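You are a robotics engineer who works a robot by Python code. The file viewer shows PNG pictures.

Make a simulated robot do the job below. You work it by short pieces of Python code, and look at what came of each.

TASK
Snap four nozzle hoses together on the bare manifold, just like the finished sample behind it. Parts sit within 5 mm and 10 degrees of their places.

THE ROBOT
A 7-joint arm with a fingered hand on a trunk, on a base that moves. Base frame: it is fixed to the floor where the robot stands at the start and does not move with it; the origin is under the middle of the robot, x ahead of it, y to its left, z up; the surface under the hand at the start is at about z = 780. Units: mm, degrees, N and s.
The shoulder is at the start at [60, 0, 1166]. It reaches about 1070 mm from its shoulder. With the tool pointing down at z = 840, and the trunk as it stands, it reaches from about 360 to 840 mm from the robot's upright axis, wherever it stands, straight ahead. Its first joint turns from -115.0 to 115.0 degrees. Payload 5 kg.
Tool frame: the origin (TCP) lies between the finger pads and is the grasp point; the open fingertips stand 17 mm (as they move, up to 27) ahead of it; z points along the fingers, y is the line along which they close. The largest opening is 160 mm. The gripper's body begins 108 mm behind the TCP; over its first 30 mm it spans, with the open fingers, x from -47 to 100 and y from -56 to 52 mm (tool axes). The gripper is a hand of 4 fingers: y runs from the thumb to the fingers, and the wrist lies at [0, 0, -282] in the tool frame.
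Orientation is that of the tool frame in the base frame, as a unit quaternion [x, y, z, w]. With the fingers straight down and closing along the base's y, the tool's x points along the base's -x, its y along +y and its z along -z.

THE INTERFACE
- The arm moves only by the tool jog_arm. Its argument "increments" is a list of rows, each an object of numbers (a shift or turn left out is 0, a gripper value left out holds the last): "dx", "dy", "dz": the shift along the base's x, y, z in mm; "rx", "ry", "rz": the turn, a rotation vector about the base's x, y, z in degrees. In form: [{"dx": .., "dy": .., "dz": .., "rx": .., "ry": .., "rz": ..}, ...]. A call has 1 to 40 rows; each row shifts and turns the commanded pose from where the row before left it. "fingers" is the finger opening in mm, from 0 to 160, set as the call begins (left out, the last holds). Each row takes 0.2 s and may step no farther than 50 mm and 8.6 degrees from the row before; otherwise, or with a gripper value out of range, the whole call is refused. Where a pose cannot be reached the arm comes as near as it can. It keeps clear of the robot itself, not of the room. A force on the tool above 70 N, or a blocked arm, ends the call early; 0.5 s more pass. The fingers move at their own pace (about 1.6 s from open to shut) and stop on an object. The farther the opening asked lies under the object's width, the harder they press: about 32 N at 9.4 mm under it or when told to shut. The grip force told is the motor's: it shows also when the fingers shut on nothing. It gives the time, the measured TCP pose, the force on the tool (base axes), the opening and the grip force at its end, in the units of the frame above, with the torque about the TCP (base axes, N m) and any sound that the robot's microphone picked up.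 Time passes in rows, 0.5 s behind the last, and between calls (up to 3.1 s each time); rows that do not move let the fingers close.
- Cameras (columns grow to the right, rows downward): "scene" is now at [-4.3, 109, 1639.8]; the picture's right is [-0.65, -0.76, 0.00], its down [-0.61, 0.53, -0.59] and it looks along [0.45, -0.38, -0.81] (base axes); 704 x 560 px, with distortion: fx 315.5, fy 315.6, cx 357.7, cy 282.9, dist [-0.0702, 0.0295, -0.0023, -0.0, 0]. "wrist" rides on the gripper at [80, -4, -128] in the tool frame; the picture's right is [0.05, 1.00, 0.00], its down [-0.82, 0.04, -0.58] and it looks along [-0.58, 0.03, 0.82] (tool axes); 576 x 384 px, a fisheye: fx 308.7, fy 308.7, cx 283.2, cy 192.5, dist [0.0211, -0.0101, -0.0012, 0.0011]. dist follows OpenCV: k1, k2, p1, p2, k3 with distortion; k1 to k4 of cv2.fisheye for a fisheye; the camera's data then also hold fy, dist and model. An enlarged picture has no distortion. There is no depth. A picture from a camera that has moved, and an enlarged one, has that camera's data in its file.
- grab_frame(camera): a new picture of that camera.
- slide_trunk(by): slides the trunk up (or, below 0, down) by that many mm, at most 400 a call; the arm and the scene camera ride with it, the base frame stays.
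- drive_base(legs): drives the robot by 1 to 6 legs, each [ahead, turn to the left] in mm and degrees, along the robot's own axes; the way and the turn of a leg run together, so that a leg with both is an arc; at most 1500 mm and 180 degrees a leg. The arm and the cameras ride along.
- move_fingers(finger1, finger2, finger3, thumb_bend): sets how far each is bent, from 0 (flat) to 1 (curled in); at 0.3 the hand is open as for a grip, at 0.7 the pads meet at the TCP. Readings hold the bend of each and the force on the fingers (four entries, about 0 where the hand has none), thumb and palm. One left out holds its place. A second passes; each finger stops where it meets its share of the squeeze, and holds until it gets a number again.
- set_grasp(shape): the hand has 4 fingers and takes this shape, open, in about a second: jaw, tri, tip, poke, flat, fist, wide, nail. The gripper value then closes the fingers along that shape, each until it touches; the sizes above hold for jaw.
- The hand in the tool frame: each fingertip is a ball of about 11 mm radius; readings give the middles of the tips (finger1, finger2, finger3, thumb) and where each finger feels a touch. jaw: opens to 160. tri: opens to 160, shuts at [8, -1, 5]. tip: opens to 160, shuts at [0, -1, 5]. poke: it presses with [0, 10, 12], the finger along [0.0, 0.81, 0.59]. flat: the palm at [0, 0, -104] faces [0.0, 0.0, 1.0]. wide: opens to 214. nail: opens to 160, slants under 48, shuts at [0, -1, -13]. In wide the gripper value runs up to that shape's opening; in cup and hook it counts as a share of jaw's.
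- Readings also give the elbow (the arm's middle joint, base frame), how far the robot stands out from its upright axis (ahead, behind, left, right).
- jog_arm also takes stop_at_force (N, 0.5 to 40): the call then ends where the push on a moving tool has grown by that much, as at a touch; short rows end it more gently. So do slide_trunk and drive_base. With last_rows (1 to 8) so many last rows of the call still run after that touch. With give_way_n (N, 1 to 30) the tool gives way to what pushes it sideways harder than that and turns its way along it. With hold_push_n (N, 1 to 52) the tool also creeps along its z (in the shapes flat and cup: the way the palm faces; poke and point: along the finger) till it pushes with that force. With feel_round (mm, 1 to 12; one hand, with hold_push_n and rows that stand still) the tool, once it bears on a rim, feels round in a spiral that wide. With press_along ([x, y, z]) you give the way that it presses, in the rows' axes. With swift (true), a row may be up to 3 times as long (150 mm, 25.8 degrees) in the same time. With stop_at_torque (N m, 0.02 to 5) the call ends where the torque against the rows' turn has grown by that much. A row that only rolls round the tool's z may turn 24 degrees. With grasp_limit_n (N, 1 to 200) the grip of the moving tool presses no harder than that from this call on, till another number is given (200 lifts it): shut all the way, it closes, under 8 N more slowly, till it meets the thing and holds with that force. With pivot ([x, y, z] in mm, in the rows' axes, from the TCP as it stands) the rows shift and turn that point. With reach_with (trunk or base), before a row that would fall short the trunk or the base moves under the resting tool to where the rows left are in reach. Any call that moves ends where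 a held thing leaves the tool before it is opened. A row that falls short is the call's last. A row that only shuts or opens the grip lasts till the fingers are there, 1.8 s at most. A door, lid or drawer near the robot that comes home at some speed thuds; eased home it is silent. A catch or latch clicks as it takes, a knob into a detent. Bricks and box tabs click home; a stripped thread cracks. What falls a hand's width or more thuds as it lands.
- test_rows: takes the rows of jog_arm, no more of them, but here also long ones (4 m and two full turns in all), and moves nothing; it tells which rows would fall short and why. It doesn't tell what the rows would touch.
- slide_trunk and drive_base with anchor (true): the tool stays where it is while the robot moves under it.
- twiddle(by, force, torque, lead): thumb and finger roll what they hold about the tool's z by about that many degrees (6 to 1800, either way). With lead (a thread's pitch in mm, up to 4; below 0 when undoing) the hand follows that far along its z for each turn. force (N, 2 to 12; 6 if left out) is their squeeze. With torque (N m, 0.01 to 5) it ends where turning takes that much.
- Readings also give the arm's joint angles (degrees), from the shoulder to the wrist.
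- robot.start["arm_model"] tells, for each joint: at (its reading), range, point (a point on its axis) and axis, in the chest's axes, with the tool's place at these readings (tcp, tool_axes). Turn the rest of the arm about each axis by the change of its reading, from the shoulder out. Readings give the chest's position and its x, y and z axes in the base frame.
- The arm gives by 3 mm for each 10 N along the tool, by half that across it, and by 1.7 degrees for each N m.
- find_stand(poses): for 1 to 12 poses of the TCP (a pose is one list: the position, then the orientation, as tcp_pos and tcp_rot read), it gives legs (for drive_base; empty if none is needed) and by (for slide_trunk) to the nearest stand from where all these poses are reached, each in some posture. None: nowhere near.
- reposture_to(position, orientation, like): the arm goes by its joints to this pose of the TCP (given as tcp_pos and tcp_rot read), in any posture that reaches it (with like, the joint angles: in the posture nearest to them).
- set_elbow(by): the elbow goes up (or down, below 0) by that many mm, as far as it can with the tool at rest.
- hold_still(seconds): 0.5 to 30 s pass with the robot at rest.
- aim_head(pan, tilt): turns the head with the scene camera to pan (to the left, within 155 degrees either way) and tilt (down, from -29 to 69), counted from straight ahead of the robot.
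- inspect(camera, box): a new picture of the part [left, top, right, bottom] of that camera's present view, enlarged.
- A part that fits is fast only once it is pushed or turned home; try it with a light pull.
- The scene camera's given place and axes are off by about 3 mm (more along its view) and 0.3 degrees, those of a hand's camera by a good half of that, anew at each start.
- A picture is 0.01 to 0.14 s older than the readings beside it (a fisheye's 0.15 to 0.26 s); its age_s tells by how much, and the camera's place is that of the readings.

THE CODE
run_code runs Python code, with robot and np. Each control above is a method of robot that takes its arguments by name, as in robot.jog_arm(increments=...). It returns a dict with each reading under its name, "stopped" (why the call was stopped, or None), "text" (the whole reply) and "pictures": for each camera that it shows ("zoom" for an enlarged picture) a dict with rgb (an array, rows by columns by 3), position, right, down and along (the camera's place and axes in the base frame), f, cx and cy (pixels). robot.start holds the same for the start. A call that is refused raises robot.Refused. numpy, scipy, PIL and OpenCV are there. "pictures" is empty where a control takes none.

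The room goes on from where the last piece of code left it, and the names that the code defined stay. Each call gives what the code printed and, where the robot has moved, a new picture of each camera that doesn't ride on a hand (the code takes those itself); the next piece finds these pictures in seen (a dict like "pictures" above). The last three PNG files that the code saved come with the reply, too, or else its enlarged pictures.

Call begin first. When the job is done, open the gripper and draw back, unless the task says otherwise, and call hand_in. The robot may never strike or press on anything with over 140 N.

Request:
begin()

```text
The code runs in /workdir/runs/start0.
clock: 0.0
tcp_pos: [570.8, -132.1, 1048.4]
tcp_rot: [0.0, 1.0, 0.001, 0.0]
ft_force: [-0.2, 0.1, 0.8]
ft_torque: [-0.05, -0.04, 0.03]
width: 160.0
grasp_force: 0.1
shape: jaw
bend: [0.3, 0.3, 0.3, 0.3]
finger forces: [0.0, 0.0, 0.1, 0.0, 0.0, 0.0]
fingertips: [[29.9, 90.4, 7.1], [-0.1, 89.4, 6.6], [-29.8, 90.2, 7.1], [0.1, -92.6, 3.4]]
joint angles: [15.6, 21.1, 1.3, 102.1, -18.8, 66.7, -122.3]
elbow: [229.2, -49.7, 1514.0]
trunk travel left (down, up): [-775.0, 215.0]
robot x, y, heading: [1.7, 0.8, -0.2]
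stands out: [634.0, 302.0, 345.0, 345.0]
chest position: [-0.7, -0.2, 1165.7]
chest axes: [[1.0, 0.0, -0.0001], [0.0, 1.0, 0.0], [0.0001, 0.0, 1.0]]
head pan, tilt: [-40.5, 53.9]
at 0 s; pictures: scene
```

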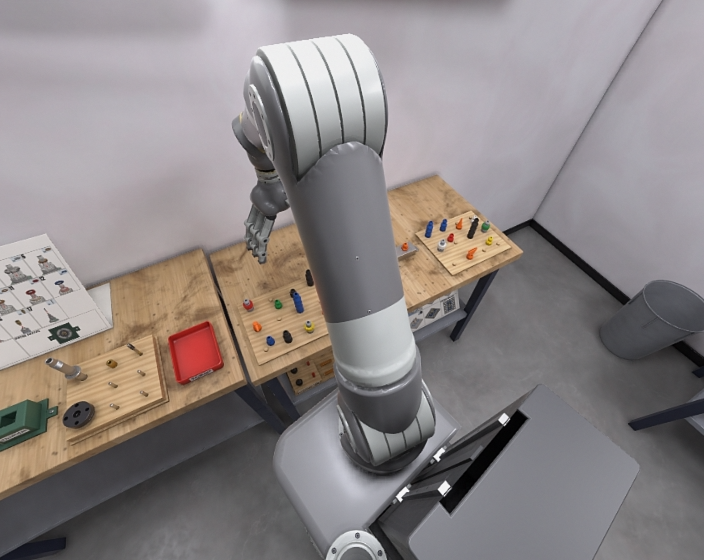

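```python
from PIL import Image
import cv2, json
print(robot.start.keys())
print(robot.start['arm_model'])
r=robot.grab_frame(camera='wrist')
print(r['text'])
p=r['pictures']['wrist']
print({k:v for k,v in p.items() if k!='rgb'})
Image.fromarray(p['rgb']).resize((1152,768),Image.LANCZOS).save('w.png')
```

```text
dict_keys(['stopped', 'text', 'clock', 'tcp_pos', 'tcp_rot', 'ft_force', 'ft_torque', 'width', 'grasp_force', 'shape', 'bend', 'finger forces', 'fingertips', 'joint angles', 'elbow', 'trunk travel left (down, up)', 'robot x, y, heading', 'stands out', 'chest position', 'chest axes', 'head pan, tilt', 'pictures', 'arm_model'])
{'at': [15.64, 21.11, 1.35, 102.07, -18.79, 66.66, -122.27], 'range': [[-112.0, 112.0], [-18.0, 155.0], [-147.0, 147.0], [2.0, 147.0], [-164.0, 164.0], [-164.0, 164.0], [-172.0, 172.0]], 'point': [[59.9, 0.0, -99.9], [59.9, 0.0, 0.1], [100.2, -11.3, 108.3], [229.9, -46.6, 346.8], [352.9, -77.9, 311.0], [570.0, -132.3, 164.8], [570.0, -132.3, 94.8]], 'axis': [[0.0001, 0.0, -1.0], [0.2696, 0.963, 0.0], [0.3468, -0.0971, 0.9329], [0.2484, 0.9686, 0.0085], [0.812, -0.2035, -0.5471], [0.4624, 0.7321, -0.5002], [0.0002, -0.0001, -1.0]], 'slides': [False, False, False, False, False, False, False], 'tcp': [570.0, -132.3, -117.0], 'tool_axes': [[-1.0, 0.0, -0.0002], [0.0, 1.0, -0.0001], [0.0002, -0.0001, -1.0]]}
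taken
{'position': array([ 489.7, -136.3, 1177.2]), 'right': array([-5.150e-02,  9.987e-01,  8.000e-04]), 'down': array([0.8155, 0.0415, 0.5772]), 'along': array([ 0.5765,  0.0303, -0.8165]), 'f': 308.7, 'cx': 283.2, 'cy': 192.5, 'fy': 308.7, 'dist': array([ 0.0211, -0.0101, -0.0012,  0.0011]), 'model': 'fisheye', 'age_s': 0.192}
at 0 s; pictures: w.png
```

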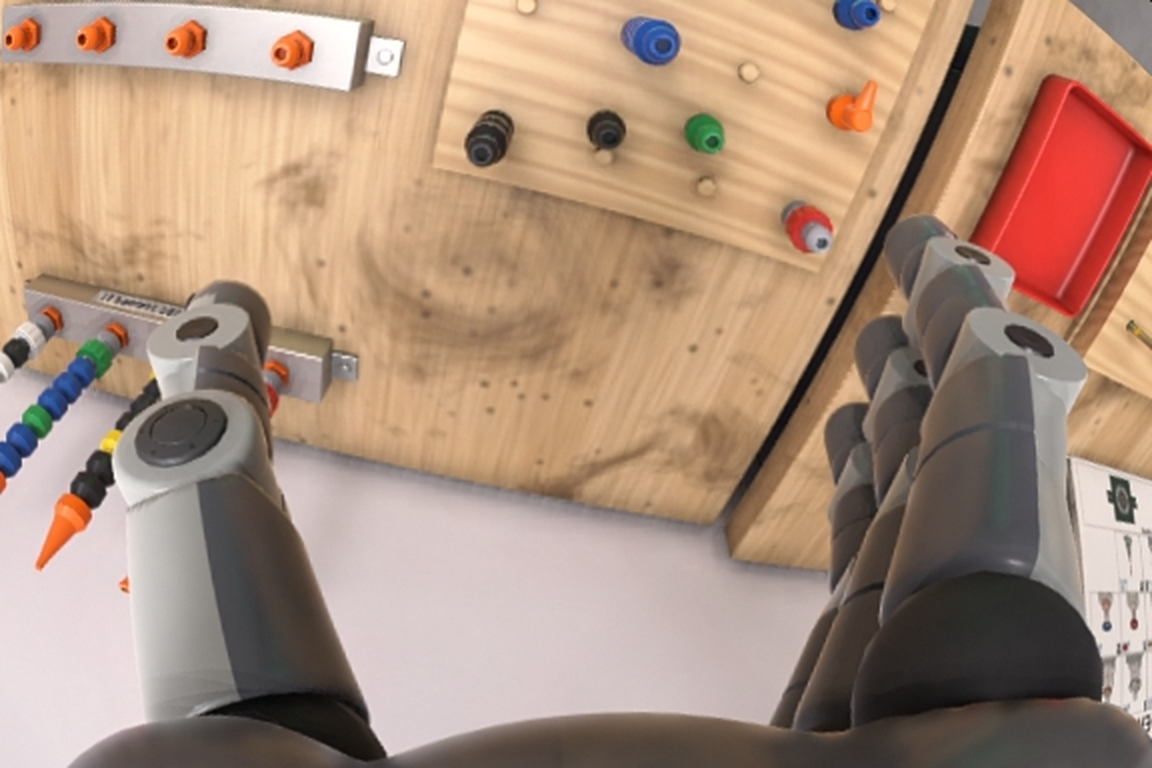

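```python
from scipy.spatial.transform import Rotation as R
def save(p,name,s=1):
    im=Image.fromarray(p['rgb'])
    if s!=1: im=im.resize((int(im.width*s),int(im.height*s)),Image.LANCZOS)
    im.save(name)
W0=p
rows=[{'dx':-8,'dy':40,'dz':6,'rz':4} for i in range(12)]
print(robot.test_rows(increments=rows)['text'])
r=robot.jog_arm(increments=rows)
print(r['text'])
```

```text
every row is in reach
fingertips at the last pose, as now bent (base frame): [[387.0, 386.0, 1114.0], [407.0, 408.0, 1114.0], [427.0, 430.0, 1114.0], [542.0, 286.0, 1117.0]]
clock: 3.0
tcp_pos: [473.6, 346.2, 1122.7]
tcp_rot: [-0.406, 0.914, -0.001, 0.001]
ft_force: [-0.4, -1.5, 0.2]
ft_torque: [0.05, 0.0, -0.01]
width: 160.0
grasp_force: 0.1
shape: jaw
bend: [0.3, 0.3, 0.3, 0.3]
finger forces: [0.0, 0.0, 0.0, 0.0, 0.1, 0.0]
fingertips: [[29.9, 89.8, 6.4], [0.1, 90.1, 6.0], [-30.1, 89.7, 6.0], [0.1, -92.6, 3.4]]
joint angles: [-19.6, 20.5, 25.7, 93.9, -32.4, 80.2, -113.3]
elbow: [214.3, 73.0, 1516.8]
joints allow a turn about the tool's z of: [300.0, -60.0]
trunk travel left (down, up): [-775.0, 215.0]
robot x, y, heading: [1.7, 0.8, -0.2]
stands out: [563.0, 302.0, 446.0, 345.0]
chest position: [-1.1, -0.5, 1165.7]
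chest axes: [[1.0, 0.0, 0.0003], [0.0, 1.0, 0.0003], [-0.0003, -0.0003, 1.0]]
head pan, tilt: [-40.5, 53.9]
at 3 s; pictures: scene
```

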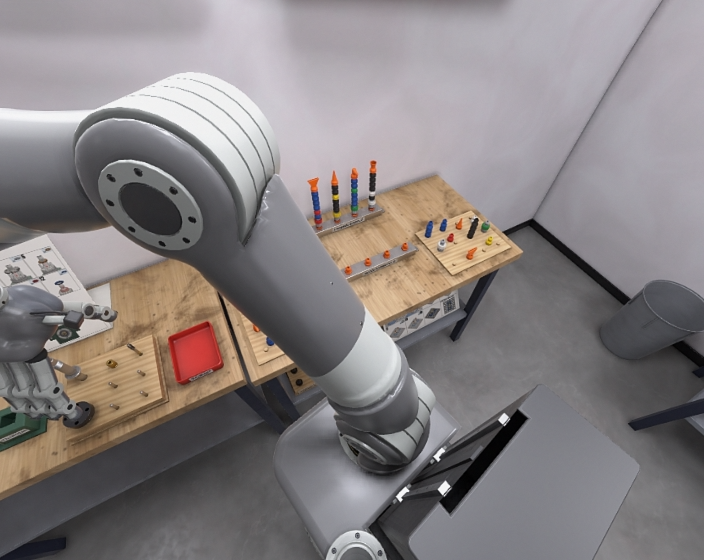

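```python
S1=seen['scene']
z1=robot.inspect(camera='scene',box=[295,150,405,245])['pictures']['zoom']; save(z1,'a.png')
z2=robot.inspect(camera='scene',box=[410,195,520,285])['pictures']['zoom']; save(z2,'b.png')
z3=robot.inspect(camera='scene',box=[330,220,430,300])['pictures']['zoom']; save(z3,'c.png')
print({k:v for k,v in z1.items() if k!='rgb'}, z1['rgb'].shape)
print({k:v for k,v in S1.items() if k!='rgb'})
```

```text
{'position': array([  -4.8,  108.4, 1639.8]), 'right': array([-6.499e-01, -7.600e-01, -4.000e-04]), 'down': array([-0.6139,  0.5253, -0.5892]), 'along': array([ 0.448 , -0.3827, -0.808 ]), 'f': 1843.8, 'cx': 397.7, 'cy': 784.8, 'age_s': 0.018} (563, 704, 3)
{'position': array([  -4.8,  108.4, 1639.8]), 'right': array([-6.499e-01, -7.600e-01, -4.000e-04]), 'down': array([-0.6139,  0.5253, -0.5892]), 'along': array([ 0.448 , -0.3827, -0.808 ]), 'f': 315.5, 'cx': 357.7, 'cy': 282.9, 'fy': 315.6, 'dist': array([-0.0702,  0.0295, -0.0023, -0.    ,  0.    ]), 'model': 'radial', 'age_s': 0.018}
at 3 s; pictures: a.png, b.png, c.png
```

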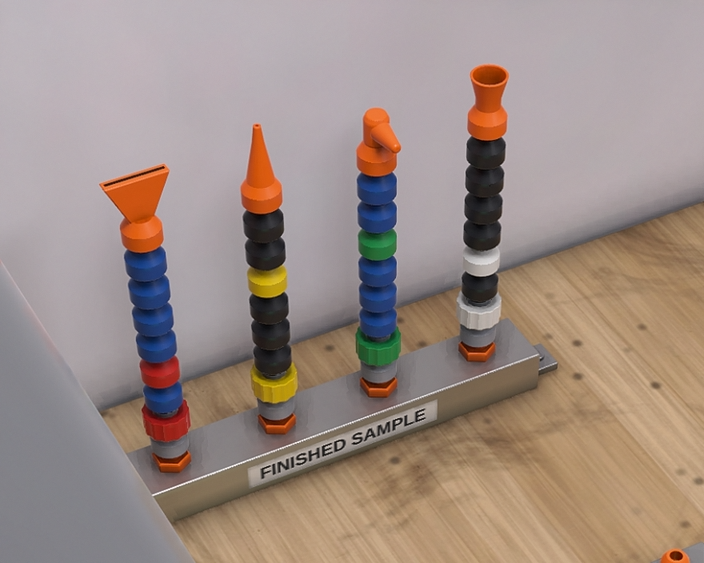

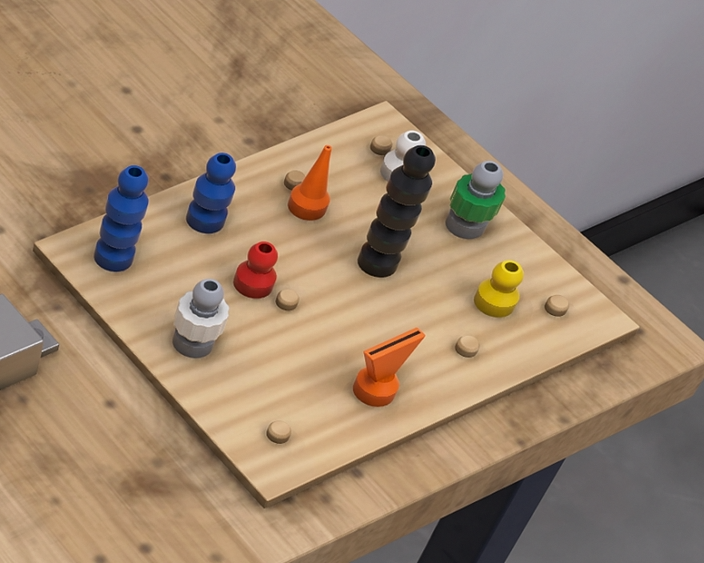

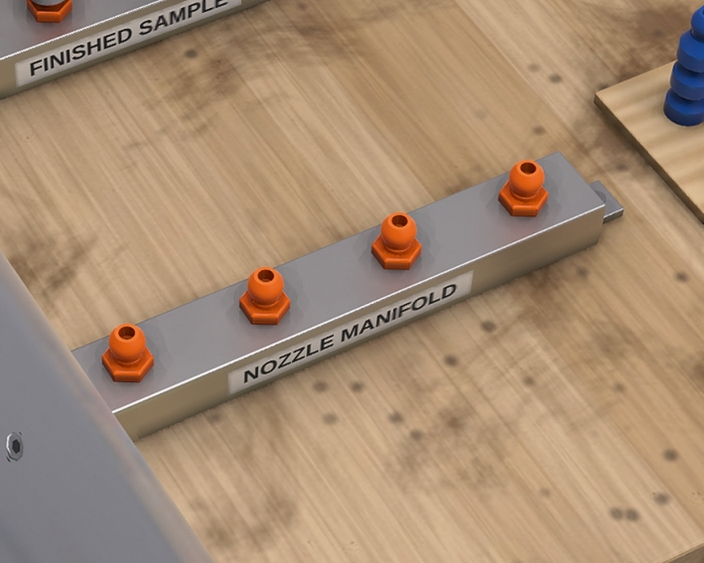

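```python
def ray(p,u,v):
    f=p['f']; fy=p.get('fy',f); m=p.get('model')
    K=np.array([[f,0,p['cx']],[0,fy,p['cy']],[0,0,1.]])
    pt=np.array([[[u,v]]],float)
    if m=='fisheye':
        x,y=(u-p['cx'])/f,(v-p['cy'])/fy
        td=np.hypot(x,y); k=p['dist']; t=td
        for i in range(20): t=td/(1+k[0]*t**2+k[1]*t**4+k[2]*t**6+k[3]*t**8)
        s=np.sin(t)/max(td,1e-9); c=np.array([x*s,y*s,np.cos(t)])
    elif m=='radial':
        x,y=cv2.undistortPoints(pt,K,np.array(p['dist']))[0,0]; c=np.array([x,y,1])
    else:
        c=np.array([(u-p['cx'])/f,(v-p['cy'])/fy,1])
    d=c[0]*np.array(p['right'])+c[1]*np.array(p['down'])+c[2]*np.array(p['along'])
    return np.array(p['position'],float),d/np.linalg.norm(d)
def onz(p,u,v,z):
    o,d=ray(p,u,v); return o+d*(z-o[2])/d[2]
def proj(p,X):
    X=np.atleast_2d(np.array(X,float))-p['position']
    c=np.stack([X@p['right'],X@p['down'],X@p['along']],1)
    f=p['f']; fy=p.get('fy',f); m=p.get('model')
    if m=='fisheye':
        rr=np.hypot(c[:,0],c[:,1]); t=np.arctan2(rr,c[:,2]); k=p['dist']
        td=t*(1+k[0]*t**2+k[1]*t**4+k[2]*t**6+k[3]*t**8)
        x=c[:,0]/np.maximum(rr,1e-9)*td; y=c[:,1]/np.maximum(rr,1e-9)*td
    else:
        x=c[:,0]/c[:,2]; y=c[:,1]/c[:,2]
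        if m=='radial':
            k1,k2,p1,p2,k3=p['dist']; r2=x*x+y*y; g=1+k1*r2+k2*r2**2+k3*r2**3
            x,y=x*g+2*p1*x*y+p2*(r2+2*x*x), y*g+p1*(r2+2*y*y)+2*p2*x*y
    return np.stack([x*f+p['cx'],y*fy+p['cy']],1)
def tri(obs):
    A=np.zeros((3,3)); b=np.zeros(3); rs=[]
    for p,u,v in obs:
        o,d=ray(p,u,v); M=np.eye(3)-np.outer(d,d); A+=M; b+=M@o; rs.append((o,M))
    X=np.linalg.solve(A,b)
    return X,[round(float(np.linalg.norm(M@(X-o))),1) for o,M in rs]
np.set_printoptions(precision=1,suppress=True,linewidth=150)
for a,b in [((126,331),(287,52)),((265,274),(178,40)),((399,220),(88,37)),((528,167),(14,37))]:
    print(tri([(z3,*a),(W0,b[0]/2,b[1]/2)]))
for uv in [(34,245),(387,101),(640,325),(268,500)]: print('rb',onz(z2,*uv,790))
for uv in [(523,253),(438,174),(252,383),(210,253)]: print('bench',onz(S1,*uv,780))
for uv in [(172,462),(277,424),(379,387),(477,350)]: print('sample',onz(z1,*uv,810))
for uv in [(435,167),(818,270)]: print('lb',onz(W0,uv[0]/2,uv[1]/2,790))
```

```text
(array([ 512.8, -291.7,  832.5]), [0.0, 0.0])
(array([ 496. , -364. ,  833.7]), [0.1, 0.1])
(array([ 480.6, -438.1,  831.7]), [0.3, 0.3])
(array([ 464.3, -510.9,  832.2]), [0.5, 0.5])
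rb [ 501.5 -607.6  790. ]
rb [ 442.4 -878.7  790. ]
rb [ 222.3 -832.   790. ]
rb [ 281.4 -561.9  790. ]
bench [ 178.4 -850.4  780. ]
bench [ 700.6 -977.1  780. ]
bench [401.  147.5 780. ]
bench [928.1  26.1 780. ]
sample [ 742.9 -340.9  810. ]
sample [ 726.8 -413.6  810. ]
sample [ 710.6 -486.7  810. ]
sample [ 695.7 -560.4  810. ]
lb [ 596.2 -215.   790. ]
lb [652.7  53.7 790. ]
at 3 s; pictures: none, as the robot has not moved
```

```python
ims=[]
for pan,tilt in [(-100,45),(-155,45),(150,45),(90,45)]:
    robot.aim_head(pan=pan,tilt=tilt)
    ims.append(robot.grab_frame(camera='scene')['pictures']['scene'])
Image.fromarray(np.vstack([np.hstack([ims[0]['rgb'],ims[1]['rgb']]),np.hstack([ims[2]['rgb'],ims[3]['rgb']])])).save('a.png')
robot.aim_head(pan=-20,tilt=60)
```

```text
at 15 s; pictures: scene, a.png
```

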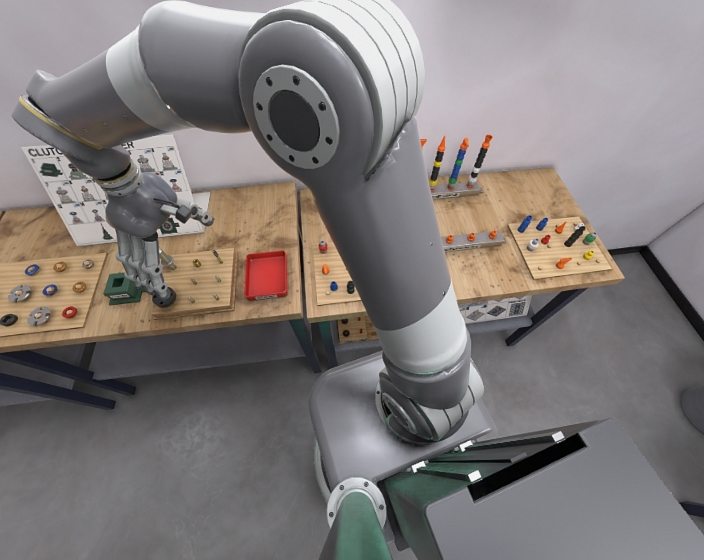

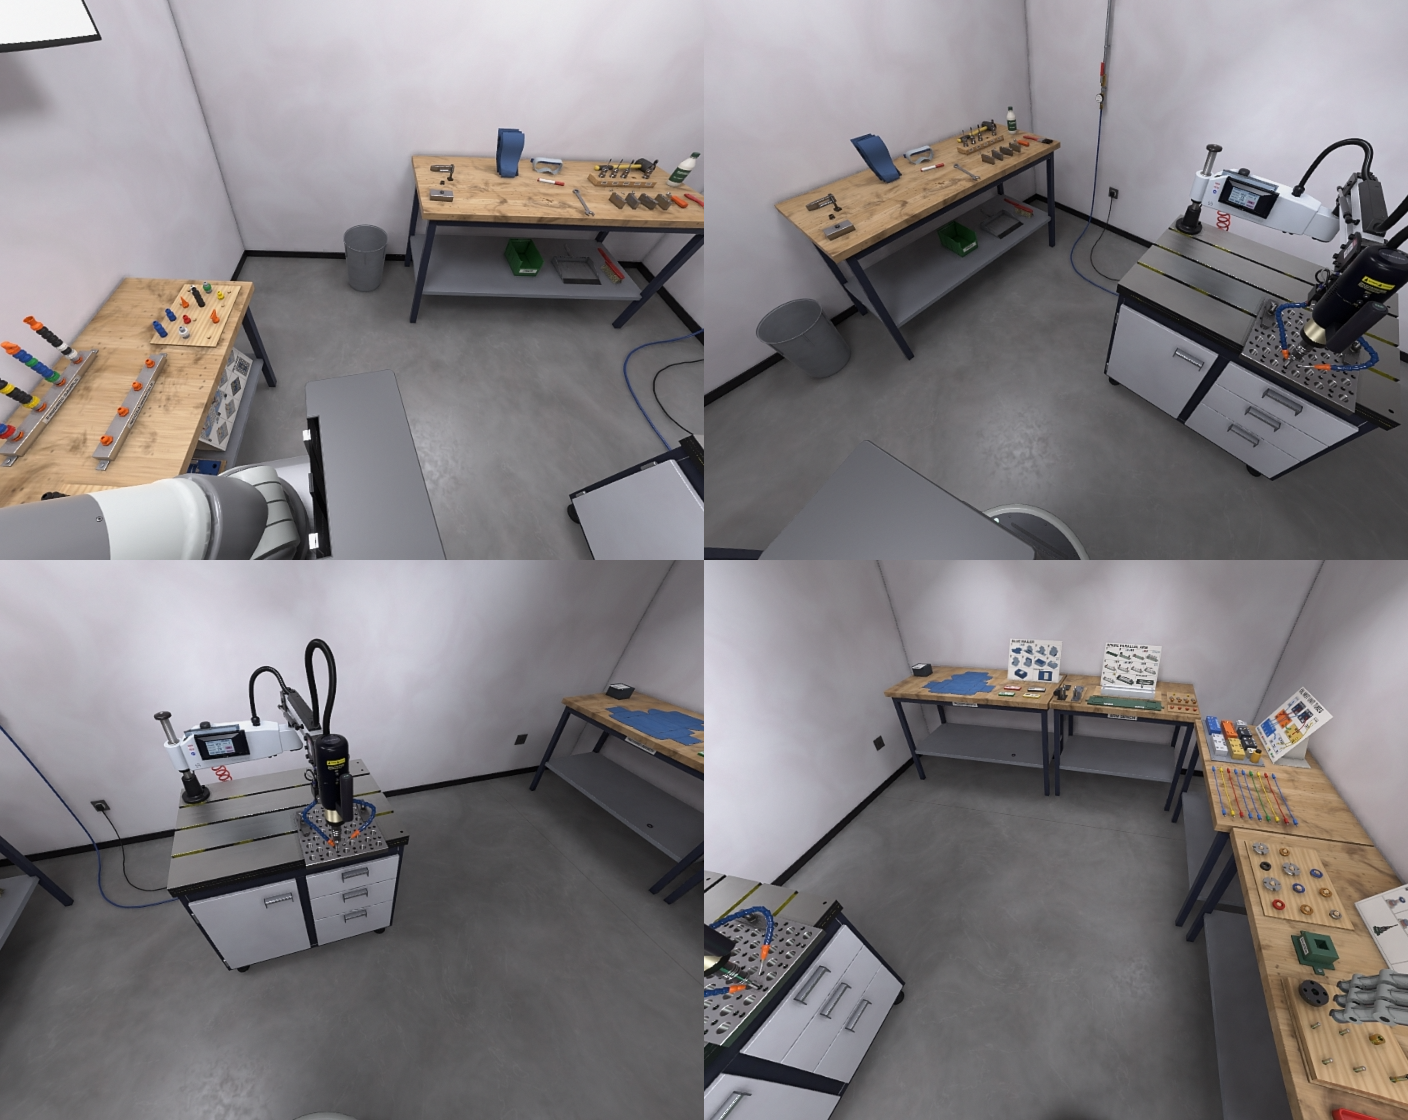

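```python
print('cart wheels',onz(ims[1],1112-704,385,0),onz(ims[1],1252-704,473,0),onz(ims[2],240,970-560,0),onz(ims[2],382,932-560,0))
print('cart top',onz(ims[2],168,892-560,800),onz(ims[2],408,840-560,800))
print('table leg',onz(ims[0],414,322,0),'bin',onz(ims[0],364,290,0))
print('bench leg',onz(ims[0],273,386,0))
S=seen['scene']
for uv in [(312,385),(380,352),(325,500),(610,420)]: print(onz(S,*uv,300),onz(S,*uv,450),onz(S,*uv,1000))
print(robot.find_stand(poses=[[400,-850,830,0,1,0,0],[600,50,830,0,1,0,0],[490,-400,1000,0,1,0,0],[260,-780,830,0,1,0,0]]))
```

```text
cart wheels [-1013.6    18.9     0. ] [-860.3  774.5    0. ] [-1043.7    -5.      0. ] [-859.9  780.1    0. ]
cart top [-986.   -49.2  800. ] [-787.4  800.   800. ]
table leg [ -662.9 -1128.9     0. ] bin [ -391.5 -1474.3     0. ]
bench leg [ 253.4 -824.6    0. ]
[328.6 216.3 300. ] [291.9 207.  450. ] [ 157.3  173.  1000. ]
[ 363.7 -101.1  300. ] [323.  -74.6 450. ] [ 174.    22.4 1000. ]
[-78.7 287.7 300. ] [-69.6 270.4 450. ] [ -36.   206.9 1000. ]
[-226.9 -864.1  300. ] [-201.1 -751.7  450. ] [-106.3 -339.7 1000. ]
{'stopped': None, 'text': 'legs: [[0.0, -90.0], [300.0, 0.0], [0.0, 90.0]]\nby: 0.0', 'legs': [[0.0, -90.0], [300.0, 0.0], [0.0, 90.0]], 'by': 0.0, 'pictures': {}}
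at 15 s; pictures: scene
```

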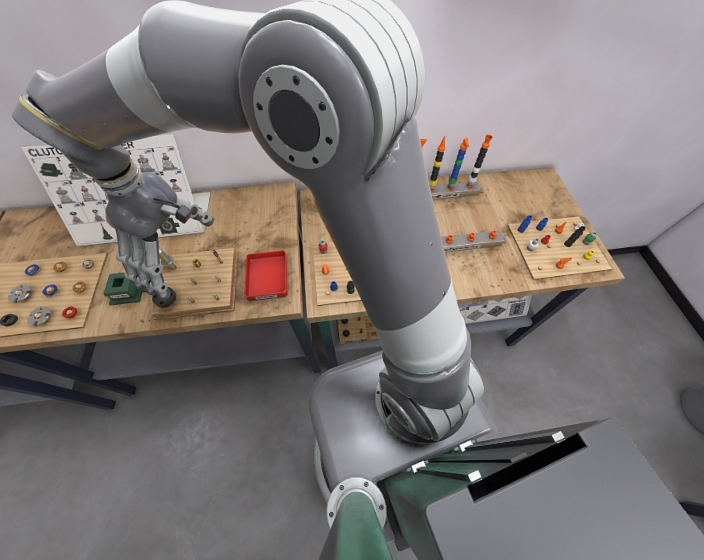

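```python
rows=[{'dx':-3,'dy':-34,'dz':2,'rz':-4.8} for i in range(10)]
r=robot.jog_arm(increments=rows); print(r['tcp_pos'],r['stopped'])
r=robot.drive_base(legs=[[-200,0],[0,-102.3],[245,0],[0,90]])
print(r['text'])
```

```text
[444.1, 8.8, 1138.6] None
clock: 28.8
tcp_pos: [181.2, -327.8, 1138.4]
tcp_rot: [0.099, 0.995, 0.001, 0.002]
ft_force: [0.1, 0.5, -0.4]
ft_torque: [-0.01, -0.01, 0.02]
width: 160.0
grasp_force: 0.1
shape: jaw
bend: [0.3, 0.3, 0.3, 0.3]
finger forces: [0.0, 0.0, 0.0, 0.0, 0.0, 0.0]
fingertips: [[29.9, 89.8, 6.4], [0.1, 90.1, 6.0], [-30.1, 89.7, 6.0], [0.1, -92.6, 3.4]]
joint angles: [5.0, -4.1, 6.0, 119.8, -20.7, 75.8, -110.6]
elbow: [-182.0, -258.6, 1554.2]
trunk travel left (down, up): [-775.0, 215.0]
robot x, y, heading: [-255.5, -245.0, -11.7]
stands out: [502.0, 302.0, 345.0, 345.0]
chest position: [-255.0, -247.8, 1165.5]
chest axes: [[0.98, -0.1991, 0.0001], [0.1991, 0.98, -0.0001], [-0.0001, 0.0001, 1.0]]
head pan, tilt: [-20.0, 60.1]
at 29 s; pictures: scene
```

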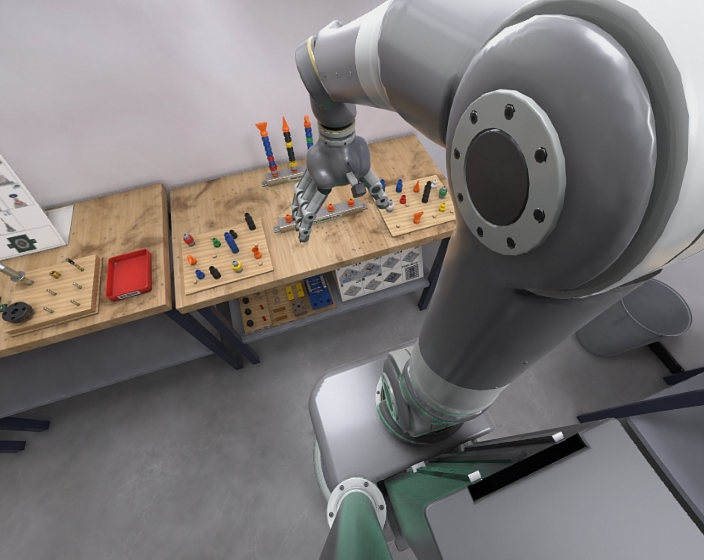

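```python
S2=seen['scene']
z4=robot.inspect(camera='scene',box=[170,205,285,300])['pictures']['zoom']; save(z4,'a.png')
z5=robot.inspect(camera='scene',box=[235,105,345,195])['pictures']['zoom']; save(z5,'b.png')
r=robot.drive_base(legs=[[170,0]])
print(r['text'])
```

```text
clock: 30.5
tcp_pos: [348.3, -363.6, 1137.7]
tcp_rot: [0.101, 0.995, 0.0, 0.0]
ft_force: [-0.3, -0.7, 0.7]
ft_torque: [-0.02, 0.02, -0.03]
width: 160.0
grasp_force: 0.0
shape: jaw
bend: [0.3, 0.3, 0.3, 0.3]
finger forces: [0.1, 0.0, 0.0, 0.0, 0.0, 0.0]
fingertips: [[29.9, 89.8, 6.4], [0.1, 90.1, 6.0], [-30.1, 89.7, 6.0], [0.1, -92.6, 3.4]]
joint angles: [5.0, -4.1, 6.0, 119.8, -20.7, 75.8, -110.6]
elbow: [-16.2, -293.3, 1553.8]
trunk travel left (down, up): [-775.0, 215.0]
robot x, y, heading: [-92.3, -279.3, -11.7]
stands out: [503.0, 302.0, 345.0, 345.0]
chest position: [-87.9, -281.2, 1165.4]
chest axes: [[0.9793, -0.2026, -0.0006], [0.2026, 0.9793, -0.0001], [0.0006, 0.0, 1.0]]
head pan, tilt: [-20.0, 60.1]
at 30 s; pictures: scene, a.png, b.png
```

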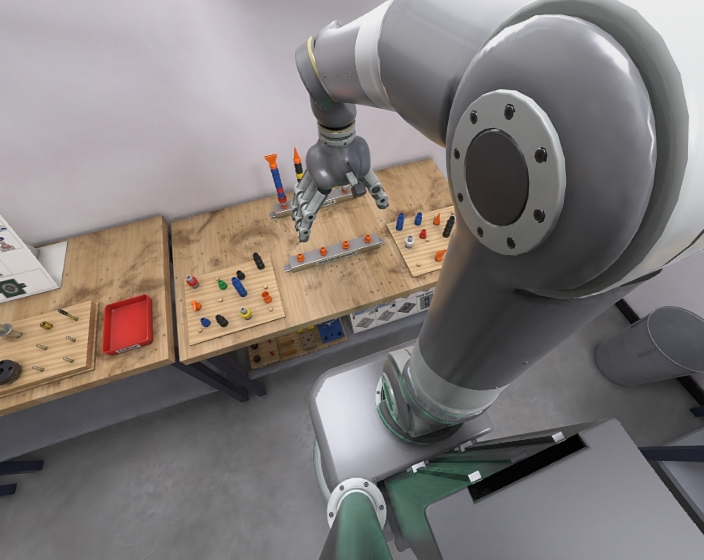

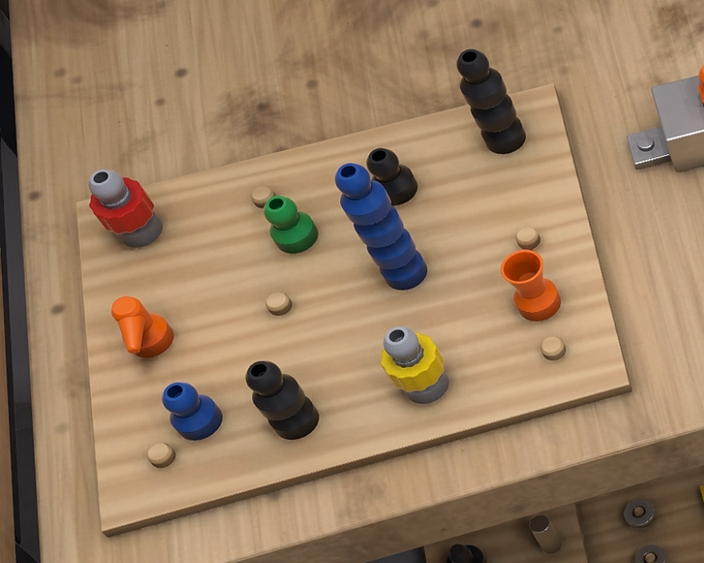

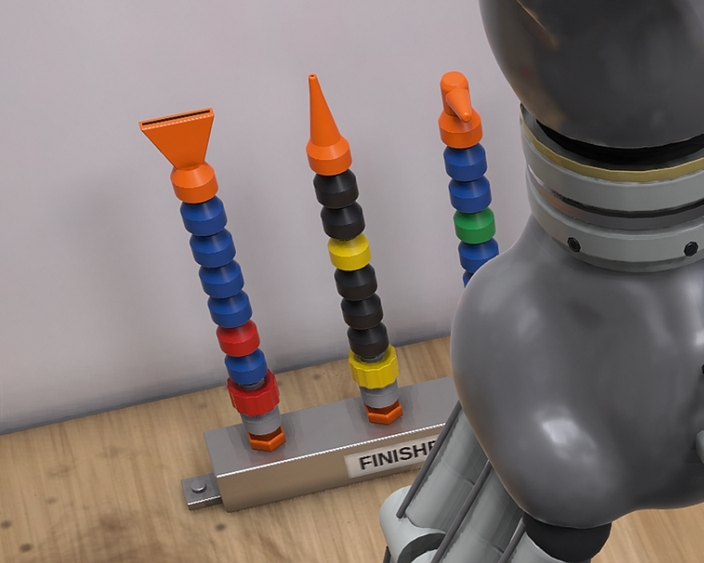

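```python
S3=seen['scene']
TH=np.radians(-12.5)
N_=np.array([np.cos(TH),np.sin(TH),0]); S_=np.array([-np.sin(TH),np.cos(TH),0]); Z_=np.array([0,0,1.])
O_=np.array([488.4,-401.2,0])
def B(n,s,z): return O_+n*N_+s*S_+z*Z_
def toB(X):
    X=np.array(X)-O_; return np.array([X@N_,X@S_,X[2]])
R0=R.from_quat([0,1,0,0])
def ori(yaw=0): return R.from_euler('z',yaw-12.5,degrees=True)*R0
st={'r':r}
def upd(r): st['r']=r; return r
def pos(): return np.array(st['r']['tcp_pos'])
def rot(): return R.from_quat(st['r']['tcp_rot'])
def yaw_now():
    y=rot().apply([0,1,0]); return np.degrees(np.arctan2(-y[0],y[1]))+12.5
def mkrows(d,rv=np.zeros(3),step=35,rstep=7,nmin=1):
    n=int(max(nmin,np.ceil(np.linalg.norm(d)/step),np.ceil(np.linalg.norm(rv)/rstep)))
    return [dict(zip(['dx','dy','dz','rx','ry','rz'],[float(x)/n for x in list(d)+list(rv)])) for i in range(n)]
def jog(rows,**kw):
    r=upd(robot.jog_arm(increments=rows,**kw))
    if r['stopped']: print('STOPPED:',r['stopped'])
    return r
def goto(P,Q=None,step=35,**kw):
    d=np.array(P,float)-pos()
    rv=np.zeros(3) if Q is None else np.degrees((Q*rot().inv()).as_rotvec())
    return jog(mkrows(d,rv,step),**kw)
def brief(r=None):
    r=r or st['r']
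    print('B',toB(r['tcp_pos']),'yaw %.1f'%yaw_now(),'F',r['ft_force'],'T',r['ft_torque'],'w',r['width'],'g',r['grasp_force'],'t',r['clock'], [l for l in r['text'].split('\n') if 'sound' in l or 'click' in l])
def wz(box=None):
    if box is None: return robot.grab_frame(camera='wrist')['pictures']['wrist']
    return robot.inspect(camera='wrist',box=[int(x) for x in box])['pictures']['zoom']
r=upd(robot.set_grasp(shape='tip')); print(r['text'])
out=[]
for w in [80,50,30,20,0]:
    r=jog([{}]*4,fingers=w); print(w,r['width'],r['bend'],r['fingertips'])
    if w in(50,20):
        out.append(wz()['rgb']); out.append(robot.inspect(camera='scene',box=[260,120,410,260])['pictures']['zoom']['rgb'])
Image.fromarray(np.hstack([out[0],out[2]])).save('a.png')
Image.fromarray(np.hstack([out[1],out[3]])).save('b.png')
```

```text
clock: 31.4
tcp_pos: [346.8, -363.0, 1138.2]
tcp_rot: [0.101, 0.995, 0.0, 0.001]
ft_force: [-0.7, -0.1, -0.6]
ft_torque: [0.0, 0.01, -0.05]
width: 160.0
grasp_force: 0.1
shape: tip
bend: [0.05, 0.3, 0.05, 0.25]
finger forces: [0.1, 0.0, 0.1, 0.0, 0.0, 0.0]
fingertips: [[30.1, 121.4, -12.4], [0.1, 90.1, 6.0], [-30.1, 121.4, -11.6], [0.0, -93.0, 4.8]]
joint angles: [5.0, -4.1, 6.0, 119.7, -20.7, 75.8, -110.7]
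elbow: [-16.2, -293.3, 1553.8]
trunk travel left (down, up): [-775.0, 215.0]
robot x, y, heading: [-92.5, -279.3, -11.7]
stands out: [502.0, 302.0, 345.0, 345.0]
chest position: [-88.2, -281.5, 1165.1]
chest axes: [[0.9793, -0.2026, 0.0], [0.2026, 0.9793, -0.0001], [0.0, 0.0001, 1.0]]
head pan, tilt: [-20.0, 60.1]
80 79.7 [0.01, 0.5, 0.01, 0.5] [[29.3, 124.6, -14.7], [-0.5, 50.1, 6.6], [-30.0, 125.5, -15.4], [-0.5, -52.9, 3.8]]
50 49.3 [0.01, 0.58, 0.01, 0.57] [[29.3, 124.6, -14.7], [0.2, 34.5, 6.7], [-30.0, 125.5, -15.4], [0.0, -37.8, 4.0]]
30 30.2 [0.01, 0.63, 0.01, 0.62] [[29.3, 124.6, -14.7], [0.2, 24.6, 5.9], [-30.0, 125.5, -15.4], [-0.3, -27.8, 4.0]]
20 20.9 [0.02, 0.65, 0.02, 0.65] [[30.4, 124.2, -14.4], [-0.2, 21.0, 6.4], [-29.5, 123.2, -13.0], [0.4, -22.3, 4.0]]
0 0.0 [0.17, 0.71, 0.16, 0.71] [[30.1, 106.7, -1.0], [-0.4, 6.4, 6.4], [-29.7, 107.8, -0.6], [-0.4, -9.9, 2.7]]
at 41 s; pictures: scene, a.png, b.png
```

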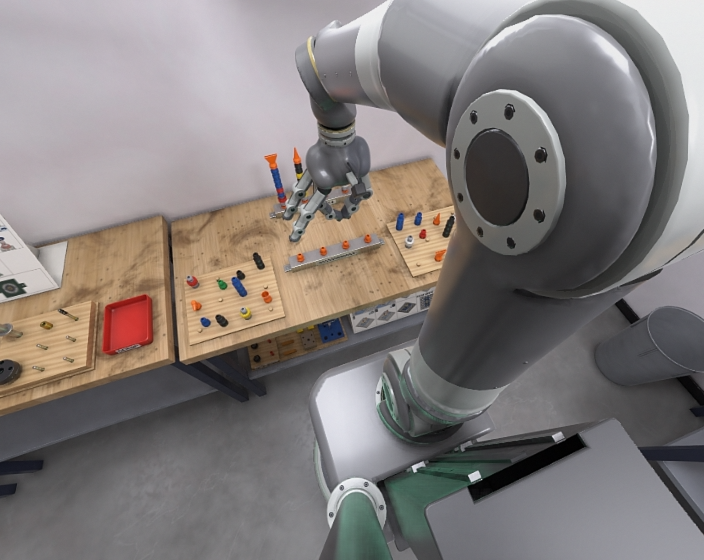

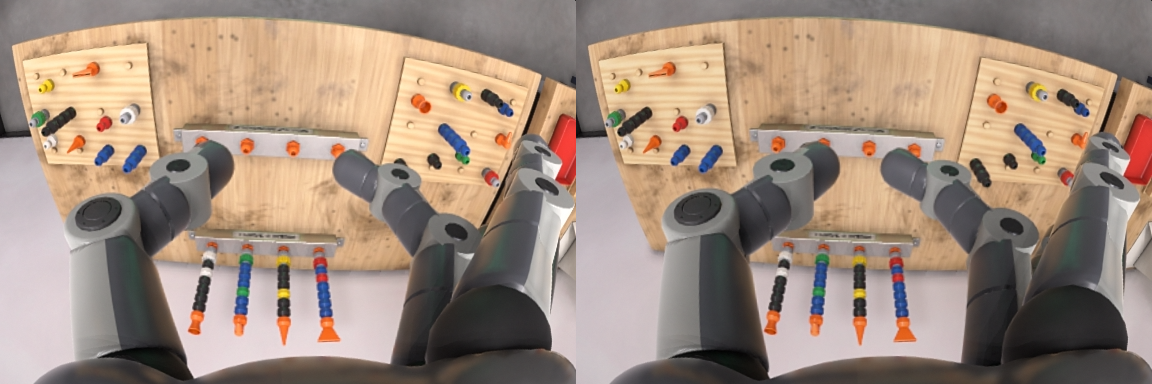

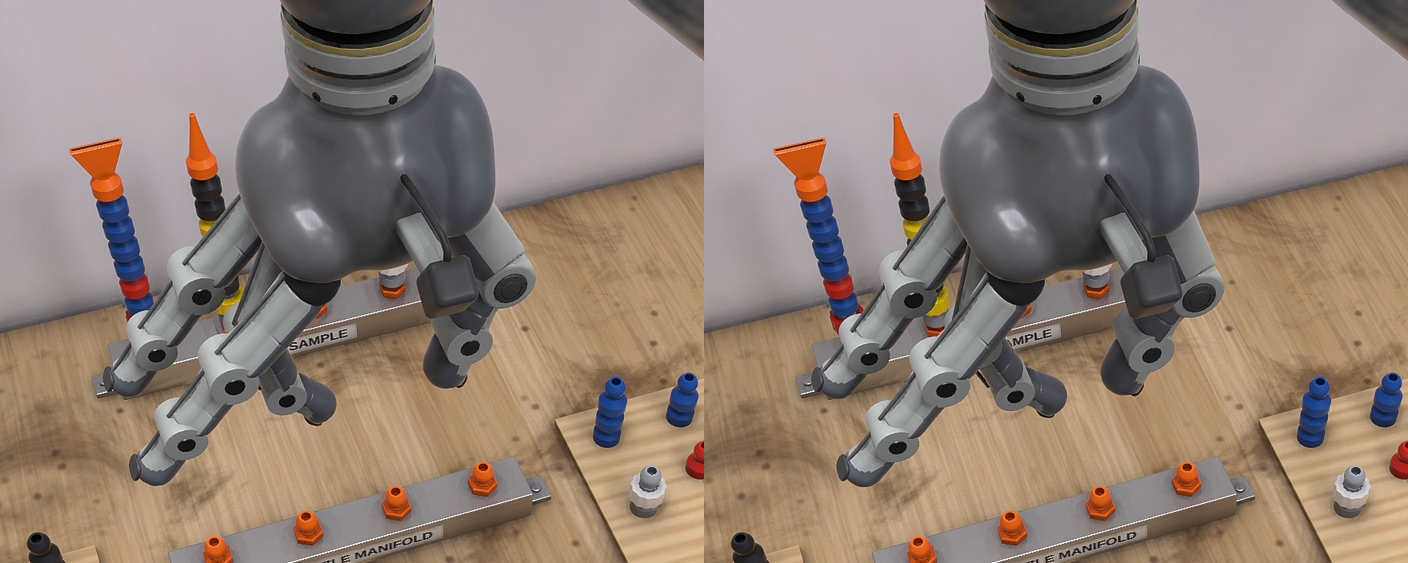

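```python
r=upd(robot.set_grasp(shape='jaw'))
goto(B(0,0,960),ori(0)); brief()
p=wz(); save(p,'a.png',2)
M0=[B(0,s,832) for s in (112.5,37.5,-37.5,-112.5)]
uv=proj(p,M0); print(uv)
def zat(X,half=48,cam='wrist',p=None):
    p=p or robot.grab_frame(camera=cam)['pictures'][cam]
    u,v=proj(p,X)[0]; H,W=p['rgb'].shape[:2]
    hv=half*H/W
    u=np.clip(u,half,W-half); v=np.clip(v,hv,H-hv)
    return robot.inspect(camera=cam,box=[int(round(u-half)),int(round(v-hv)),int(round(u+half)),int(round(v+hv))])['pictures']['zoom']
z=zat(M0[1],p=p); save(z,'b.png'); print({k:v for k,v in z.items() if k!='rgb'}, z['rgb'].shape, proj(z,M0[1]))
```

```text
B [  2.1  -0.1 962.5] yaw -0.1 F [0.8, 0.9, 0.5] T [0.0, 0.0, 0.0] w 158.8 g 0.0 t 43.7 []
[[409.3 105.4]
 [329.2  97.2]
 [242.2  92.9]
 [160.   93.4]]
{'position': array([ 411.3, -389.7, 1089.6]), 'right': array([ 0.2,  1. , -0. ]), 'down': array([ 0.8, -0.1,  0.6]), 'along': array([ 0.6, -0.1, -0.8]), 'f': 1698.6, 'cx': 12.7, 'cy': 847.8, 'age_s': 0.217} (576, 576, 3) [[275.5 303.1]]
at 44 s; pictures: scene, a.png, b.png
```

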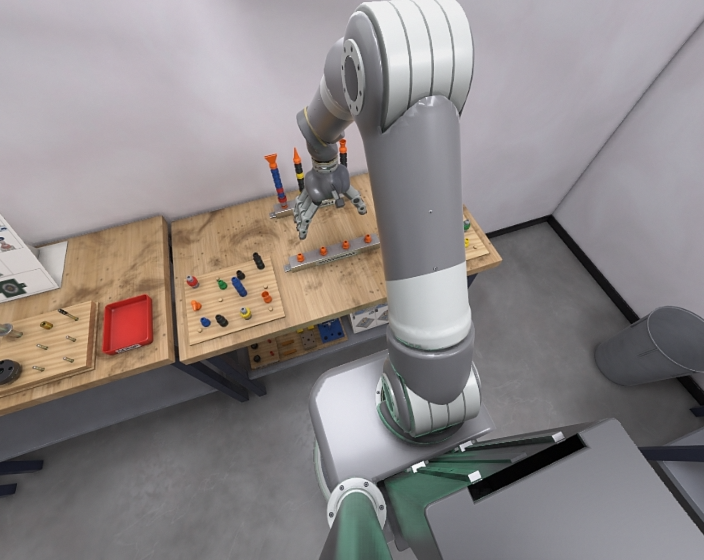

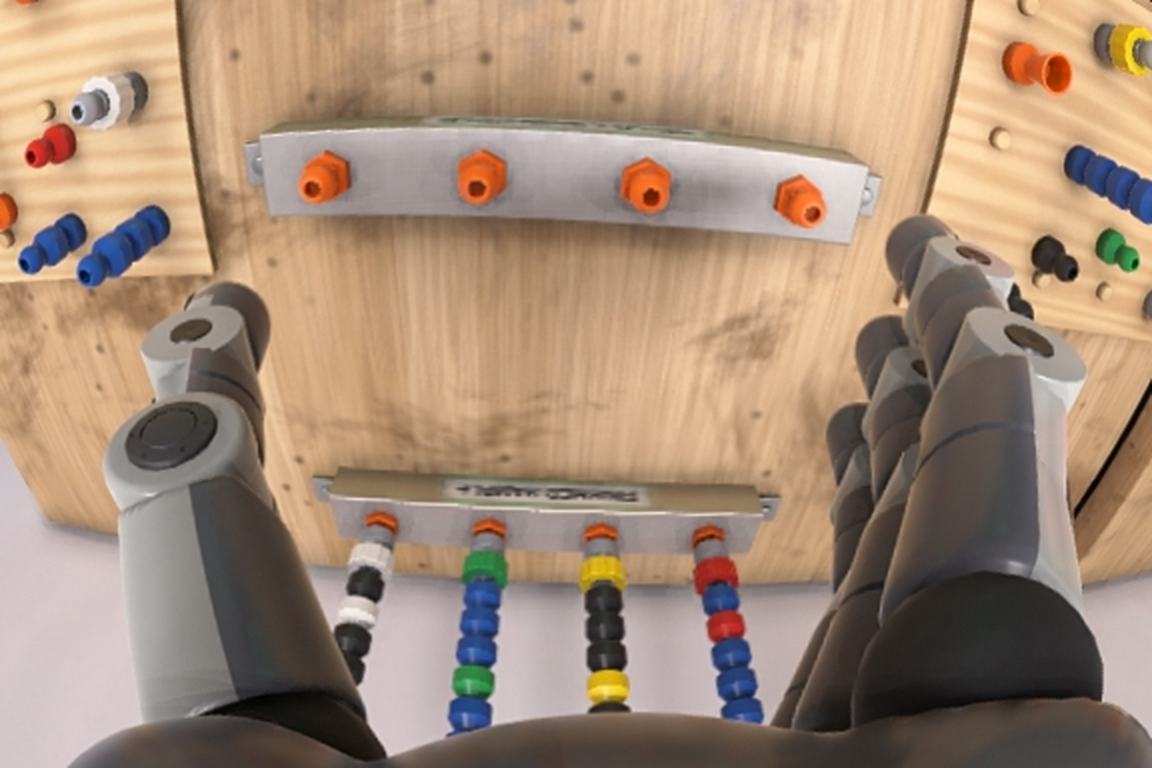

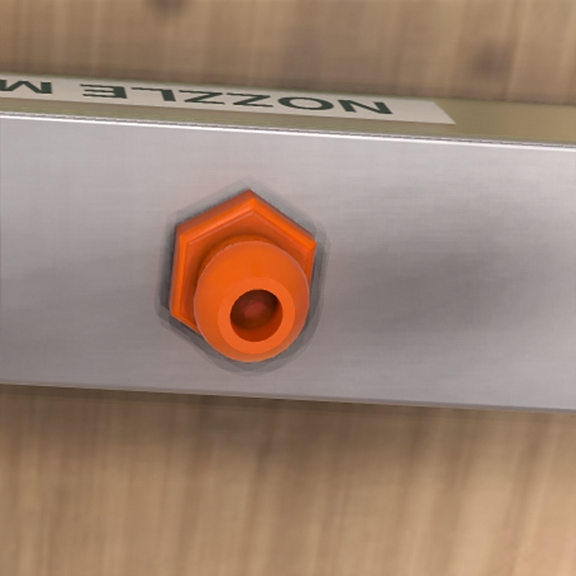

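```python
from scipy import ndimage as ndi
from scipy.optimize import least_squares, minimize
def rect(p,X,half=20,res=0.1,e1=None,e2=None):
    # picture on a plane through X; columns along e1, rows along e2 (default: top view, robot at the bottom)
    e1=-S_ if e1 is None else e1; e2=-N_ if e2 is None else e2
    hx,hy=(half,half) if np.isscalar(half) else half
    a=np.arange(-hx,hx+1e-6,res); b=np.arange(-hy,hy+1e-6,res)
    A_,B_=np.meshgrid(a,b); P=np.array(X)+A_.reshape(-1,1)*e1+B_.reshape(-1,1)*e2
    uv=proj(p,P).astype(np.float32)
    return cv2.remap(p['rgb'],uv[:,0].reshape(A_.shape),uv[:,1].reshape(A_.shape),cv2.INTER_LINEAR)
def findhole(p,X,rad=(3.7,),search=6,res=0.1):
    half=search+max(rad)+2
    im=rect(p,X,half,res); g=np.log(im.astype(float).sum(2)+20); g=ndi.gaussian_filter(g,1.2)
    gy,gx=np.gradient(g); mag=np.hypot(gx,gy); s=np.percentile(mag,90)+1e-6
    gx=gx/(mag+s); gy=gy/(mag+s); best=None
    for rr in rad:
        k=int(rr/res)+4; yy,xx=np.mgrid[-k:k+1,-k:k+1]; d=np.hypot(xx,yy)+1e-9
        w=np.exp(-0.5*((d-rr/res)/1.0)**2); w/=w.sum()
        sc=cv2.filter2D(gx,-1,w*xx/d)+cv2.filter2D(gy,-1,w*yy/d)
        m=int((half-search)/res); sub=sc[m:-m,m:-m]; i,j=np.unravel_index(sub.argmax(),sub.shape)
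        if best is None or sub.max()>best[0]: best=(sub.max(),i+m,j+m,rr)
    sc,i,j,rr=best
    Xc=np.array(X)+(j*res-half)*(-S_)+(i*res-half)*(-N_)
    vis=im.copy(); cv2.circle(vis,(int(j),int(i)),int(round(rr/res)),(0,255,0),1)
    return Xc,rr,sc,vis
def tile(ims,cols,name,size=None):
    if size: ims=[cv2.resize(i,size,interpolation=cv2.INTER_AREA) for i in ims]
    h=max(i.shape[0] for i in ims); w=max(i.shape[1] for i in ims); rows=(len(ims)+cols-1)//cols
    T=np.zeros((rows*h,cols*w,3),np.uint8)
    for k,i in enumerate(ims): T[k//cols*h:k//cols*h+i.shape[0],k%cols*w:k%cols*w+i.shape[1]]=i
    Image.fromarray(T).save(name)
OBS=[]; vis=[]
def look(names,G,search=6,rad=(3.4,3.5,3.6,3.7,3.8,3.9,4.0),half=48):
    p=wz(); vs=[]
    for nm in names:
        u,v=proj(p,G[nm])[0]
        if not(30<u<546 and 20<v<330): continue
        z=zat(G[nm],half=half,p=p)
        Xc,rr,sc,vi=findhole(z,G[nm],rad,search)
        OBS.append(dict(nm=nm,p=z,X=Xc,sc=sc,rr=rr,tp=pos(),tq=rot()))
        cv2.putText(vi,'%d %s %.2f'%(len(OBS)-1,nm,sc),(2,14),0,0.5,(255,255,255),1); vs.append(vi)
        print(len(OBS)-1,nm,toB(Xc),rr,round(sc,2))
    return vs
G={'M%d'%(i+1):M0[i]+B(-3,-1,0)-B(0,0,0) for i in range(4)}
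MN=['M1','M2','M3','M4']
vis+=look(MN,G)
for P,y in [(B(-70,0,900),0),(B(0,70,900),0),(B(0,-70,900),0)]:
    goto(P,ori(y)); brief(); vis+=look(MN,G)
tile(vis,6,'a.png')
```

```text
0 M1 [  2.3 110.2 832. ] 4.0 0.8
1 M2 [  1.9  34.7 832. ] 4.0 0.78
2 M3 [  1.6 -40.8 832. ] 4.0 0.77
3 M4 [   1.2 -116.6  832. ] 4.0 0.77
B [-72.1   2.8 899.8] yaw -0.2 F [0.0, 0.8, 0.1] T [0.0, -0.02, 0.0] w 158.8 g 0.0 t 44.8 []
4 M1 [  2.4 111.6 832. ] 4.0 0.84
5 M2 [  2.8  35.5 832. ] 4.0 0.81
6 M3 [  3.  -40.7 832. ] 3.9 0.55
7 M4 [   3.  -117.3  832. ] 3.5 0.43
B [ -1.6  68.5 900.6] yaw 0.2 F [0.5, -0.1, 0.3] T [-0.01, -0.02, 0.01] w 158.8 g 0.1 t 45.8 []
8 M1 [  1.6 110.2 832. ] 4.0 0.75
9 M2 [  1.8  34.1 832. ] 4.0 0.73
10 M3 [  2.  -42.3 832. ] 4.0 0.77
11 M4 [   2.2 -119.   832. ] 4.0 0.85
B [  2.2 -73.3 897.5] yaw 0.3 F [0.4, -0.2, -0.3] T [0.01, 0.01, -0.01] w 158.8 g 0.0 t 47.0 []
12 M1 [  2.7 113.5 832. ] 3.7 0.66
13 M2 [  3.   36.9 832. ] 4.0 0.73
14 M3 [  3.  -39.6 832. ] 3.5 0.45
15 M4 [   3.  -115.7  832. ] 3.4 0.38
at 47 s; pictures: scene, a.png
```

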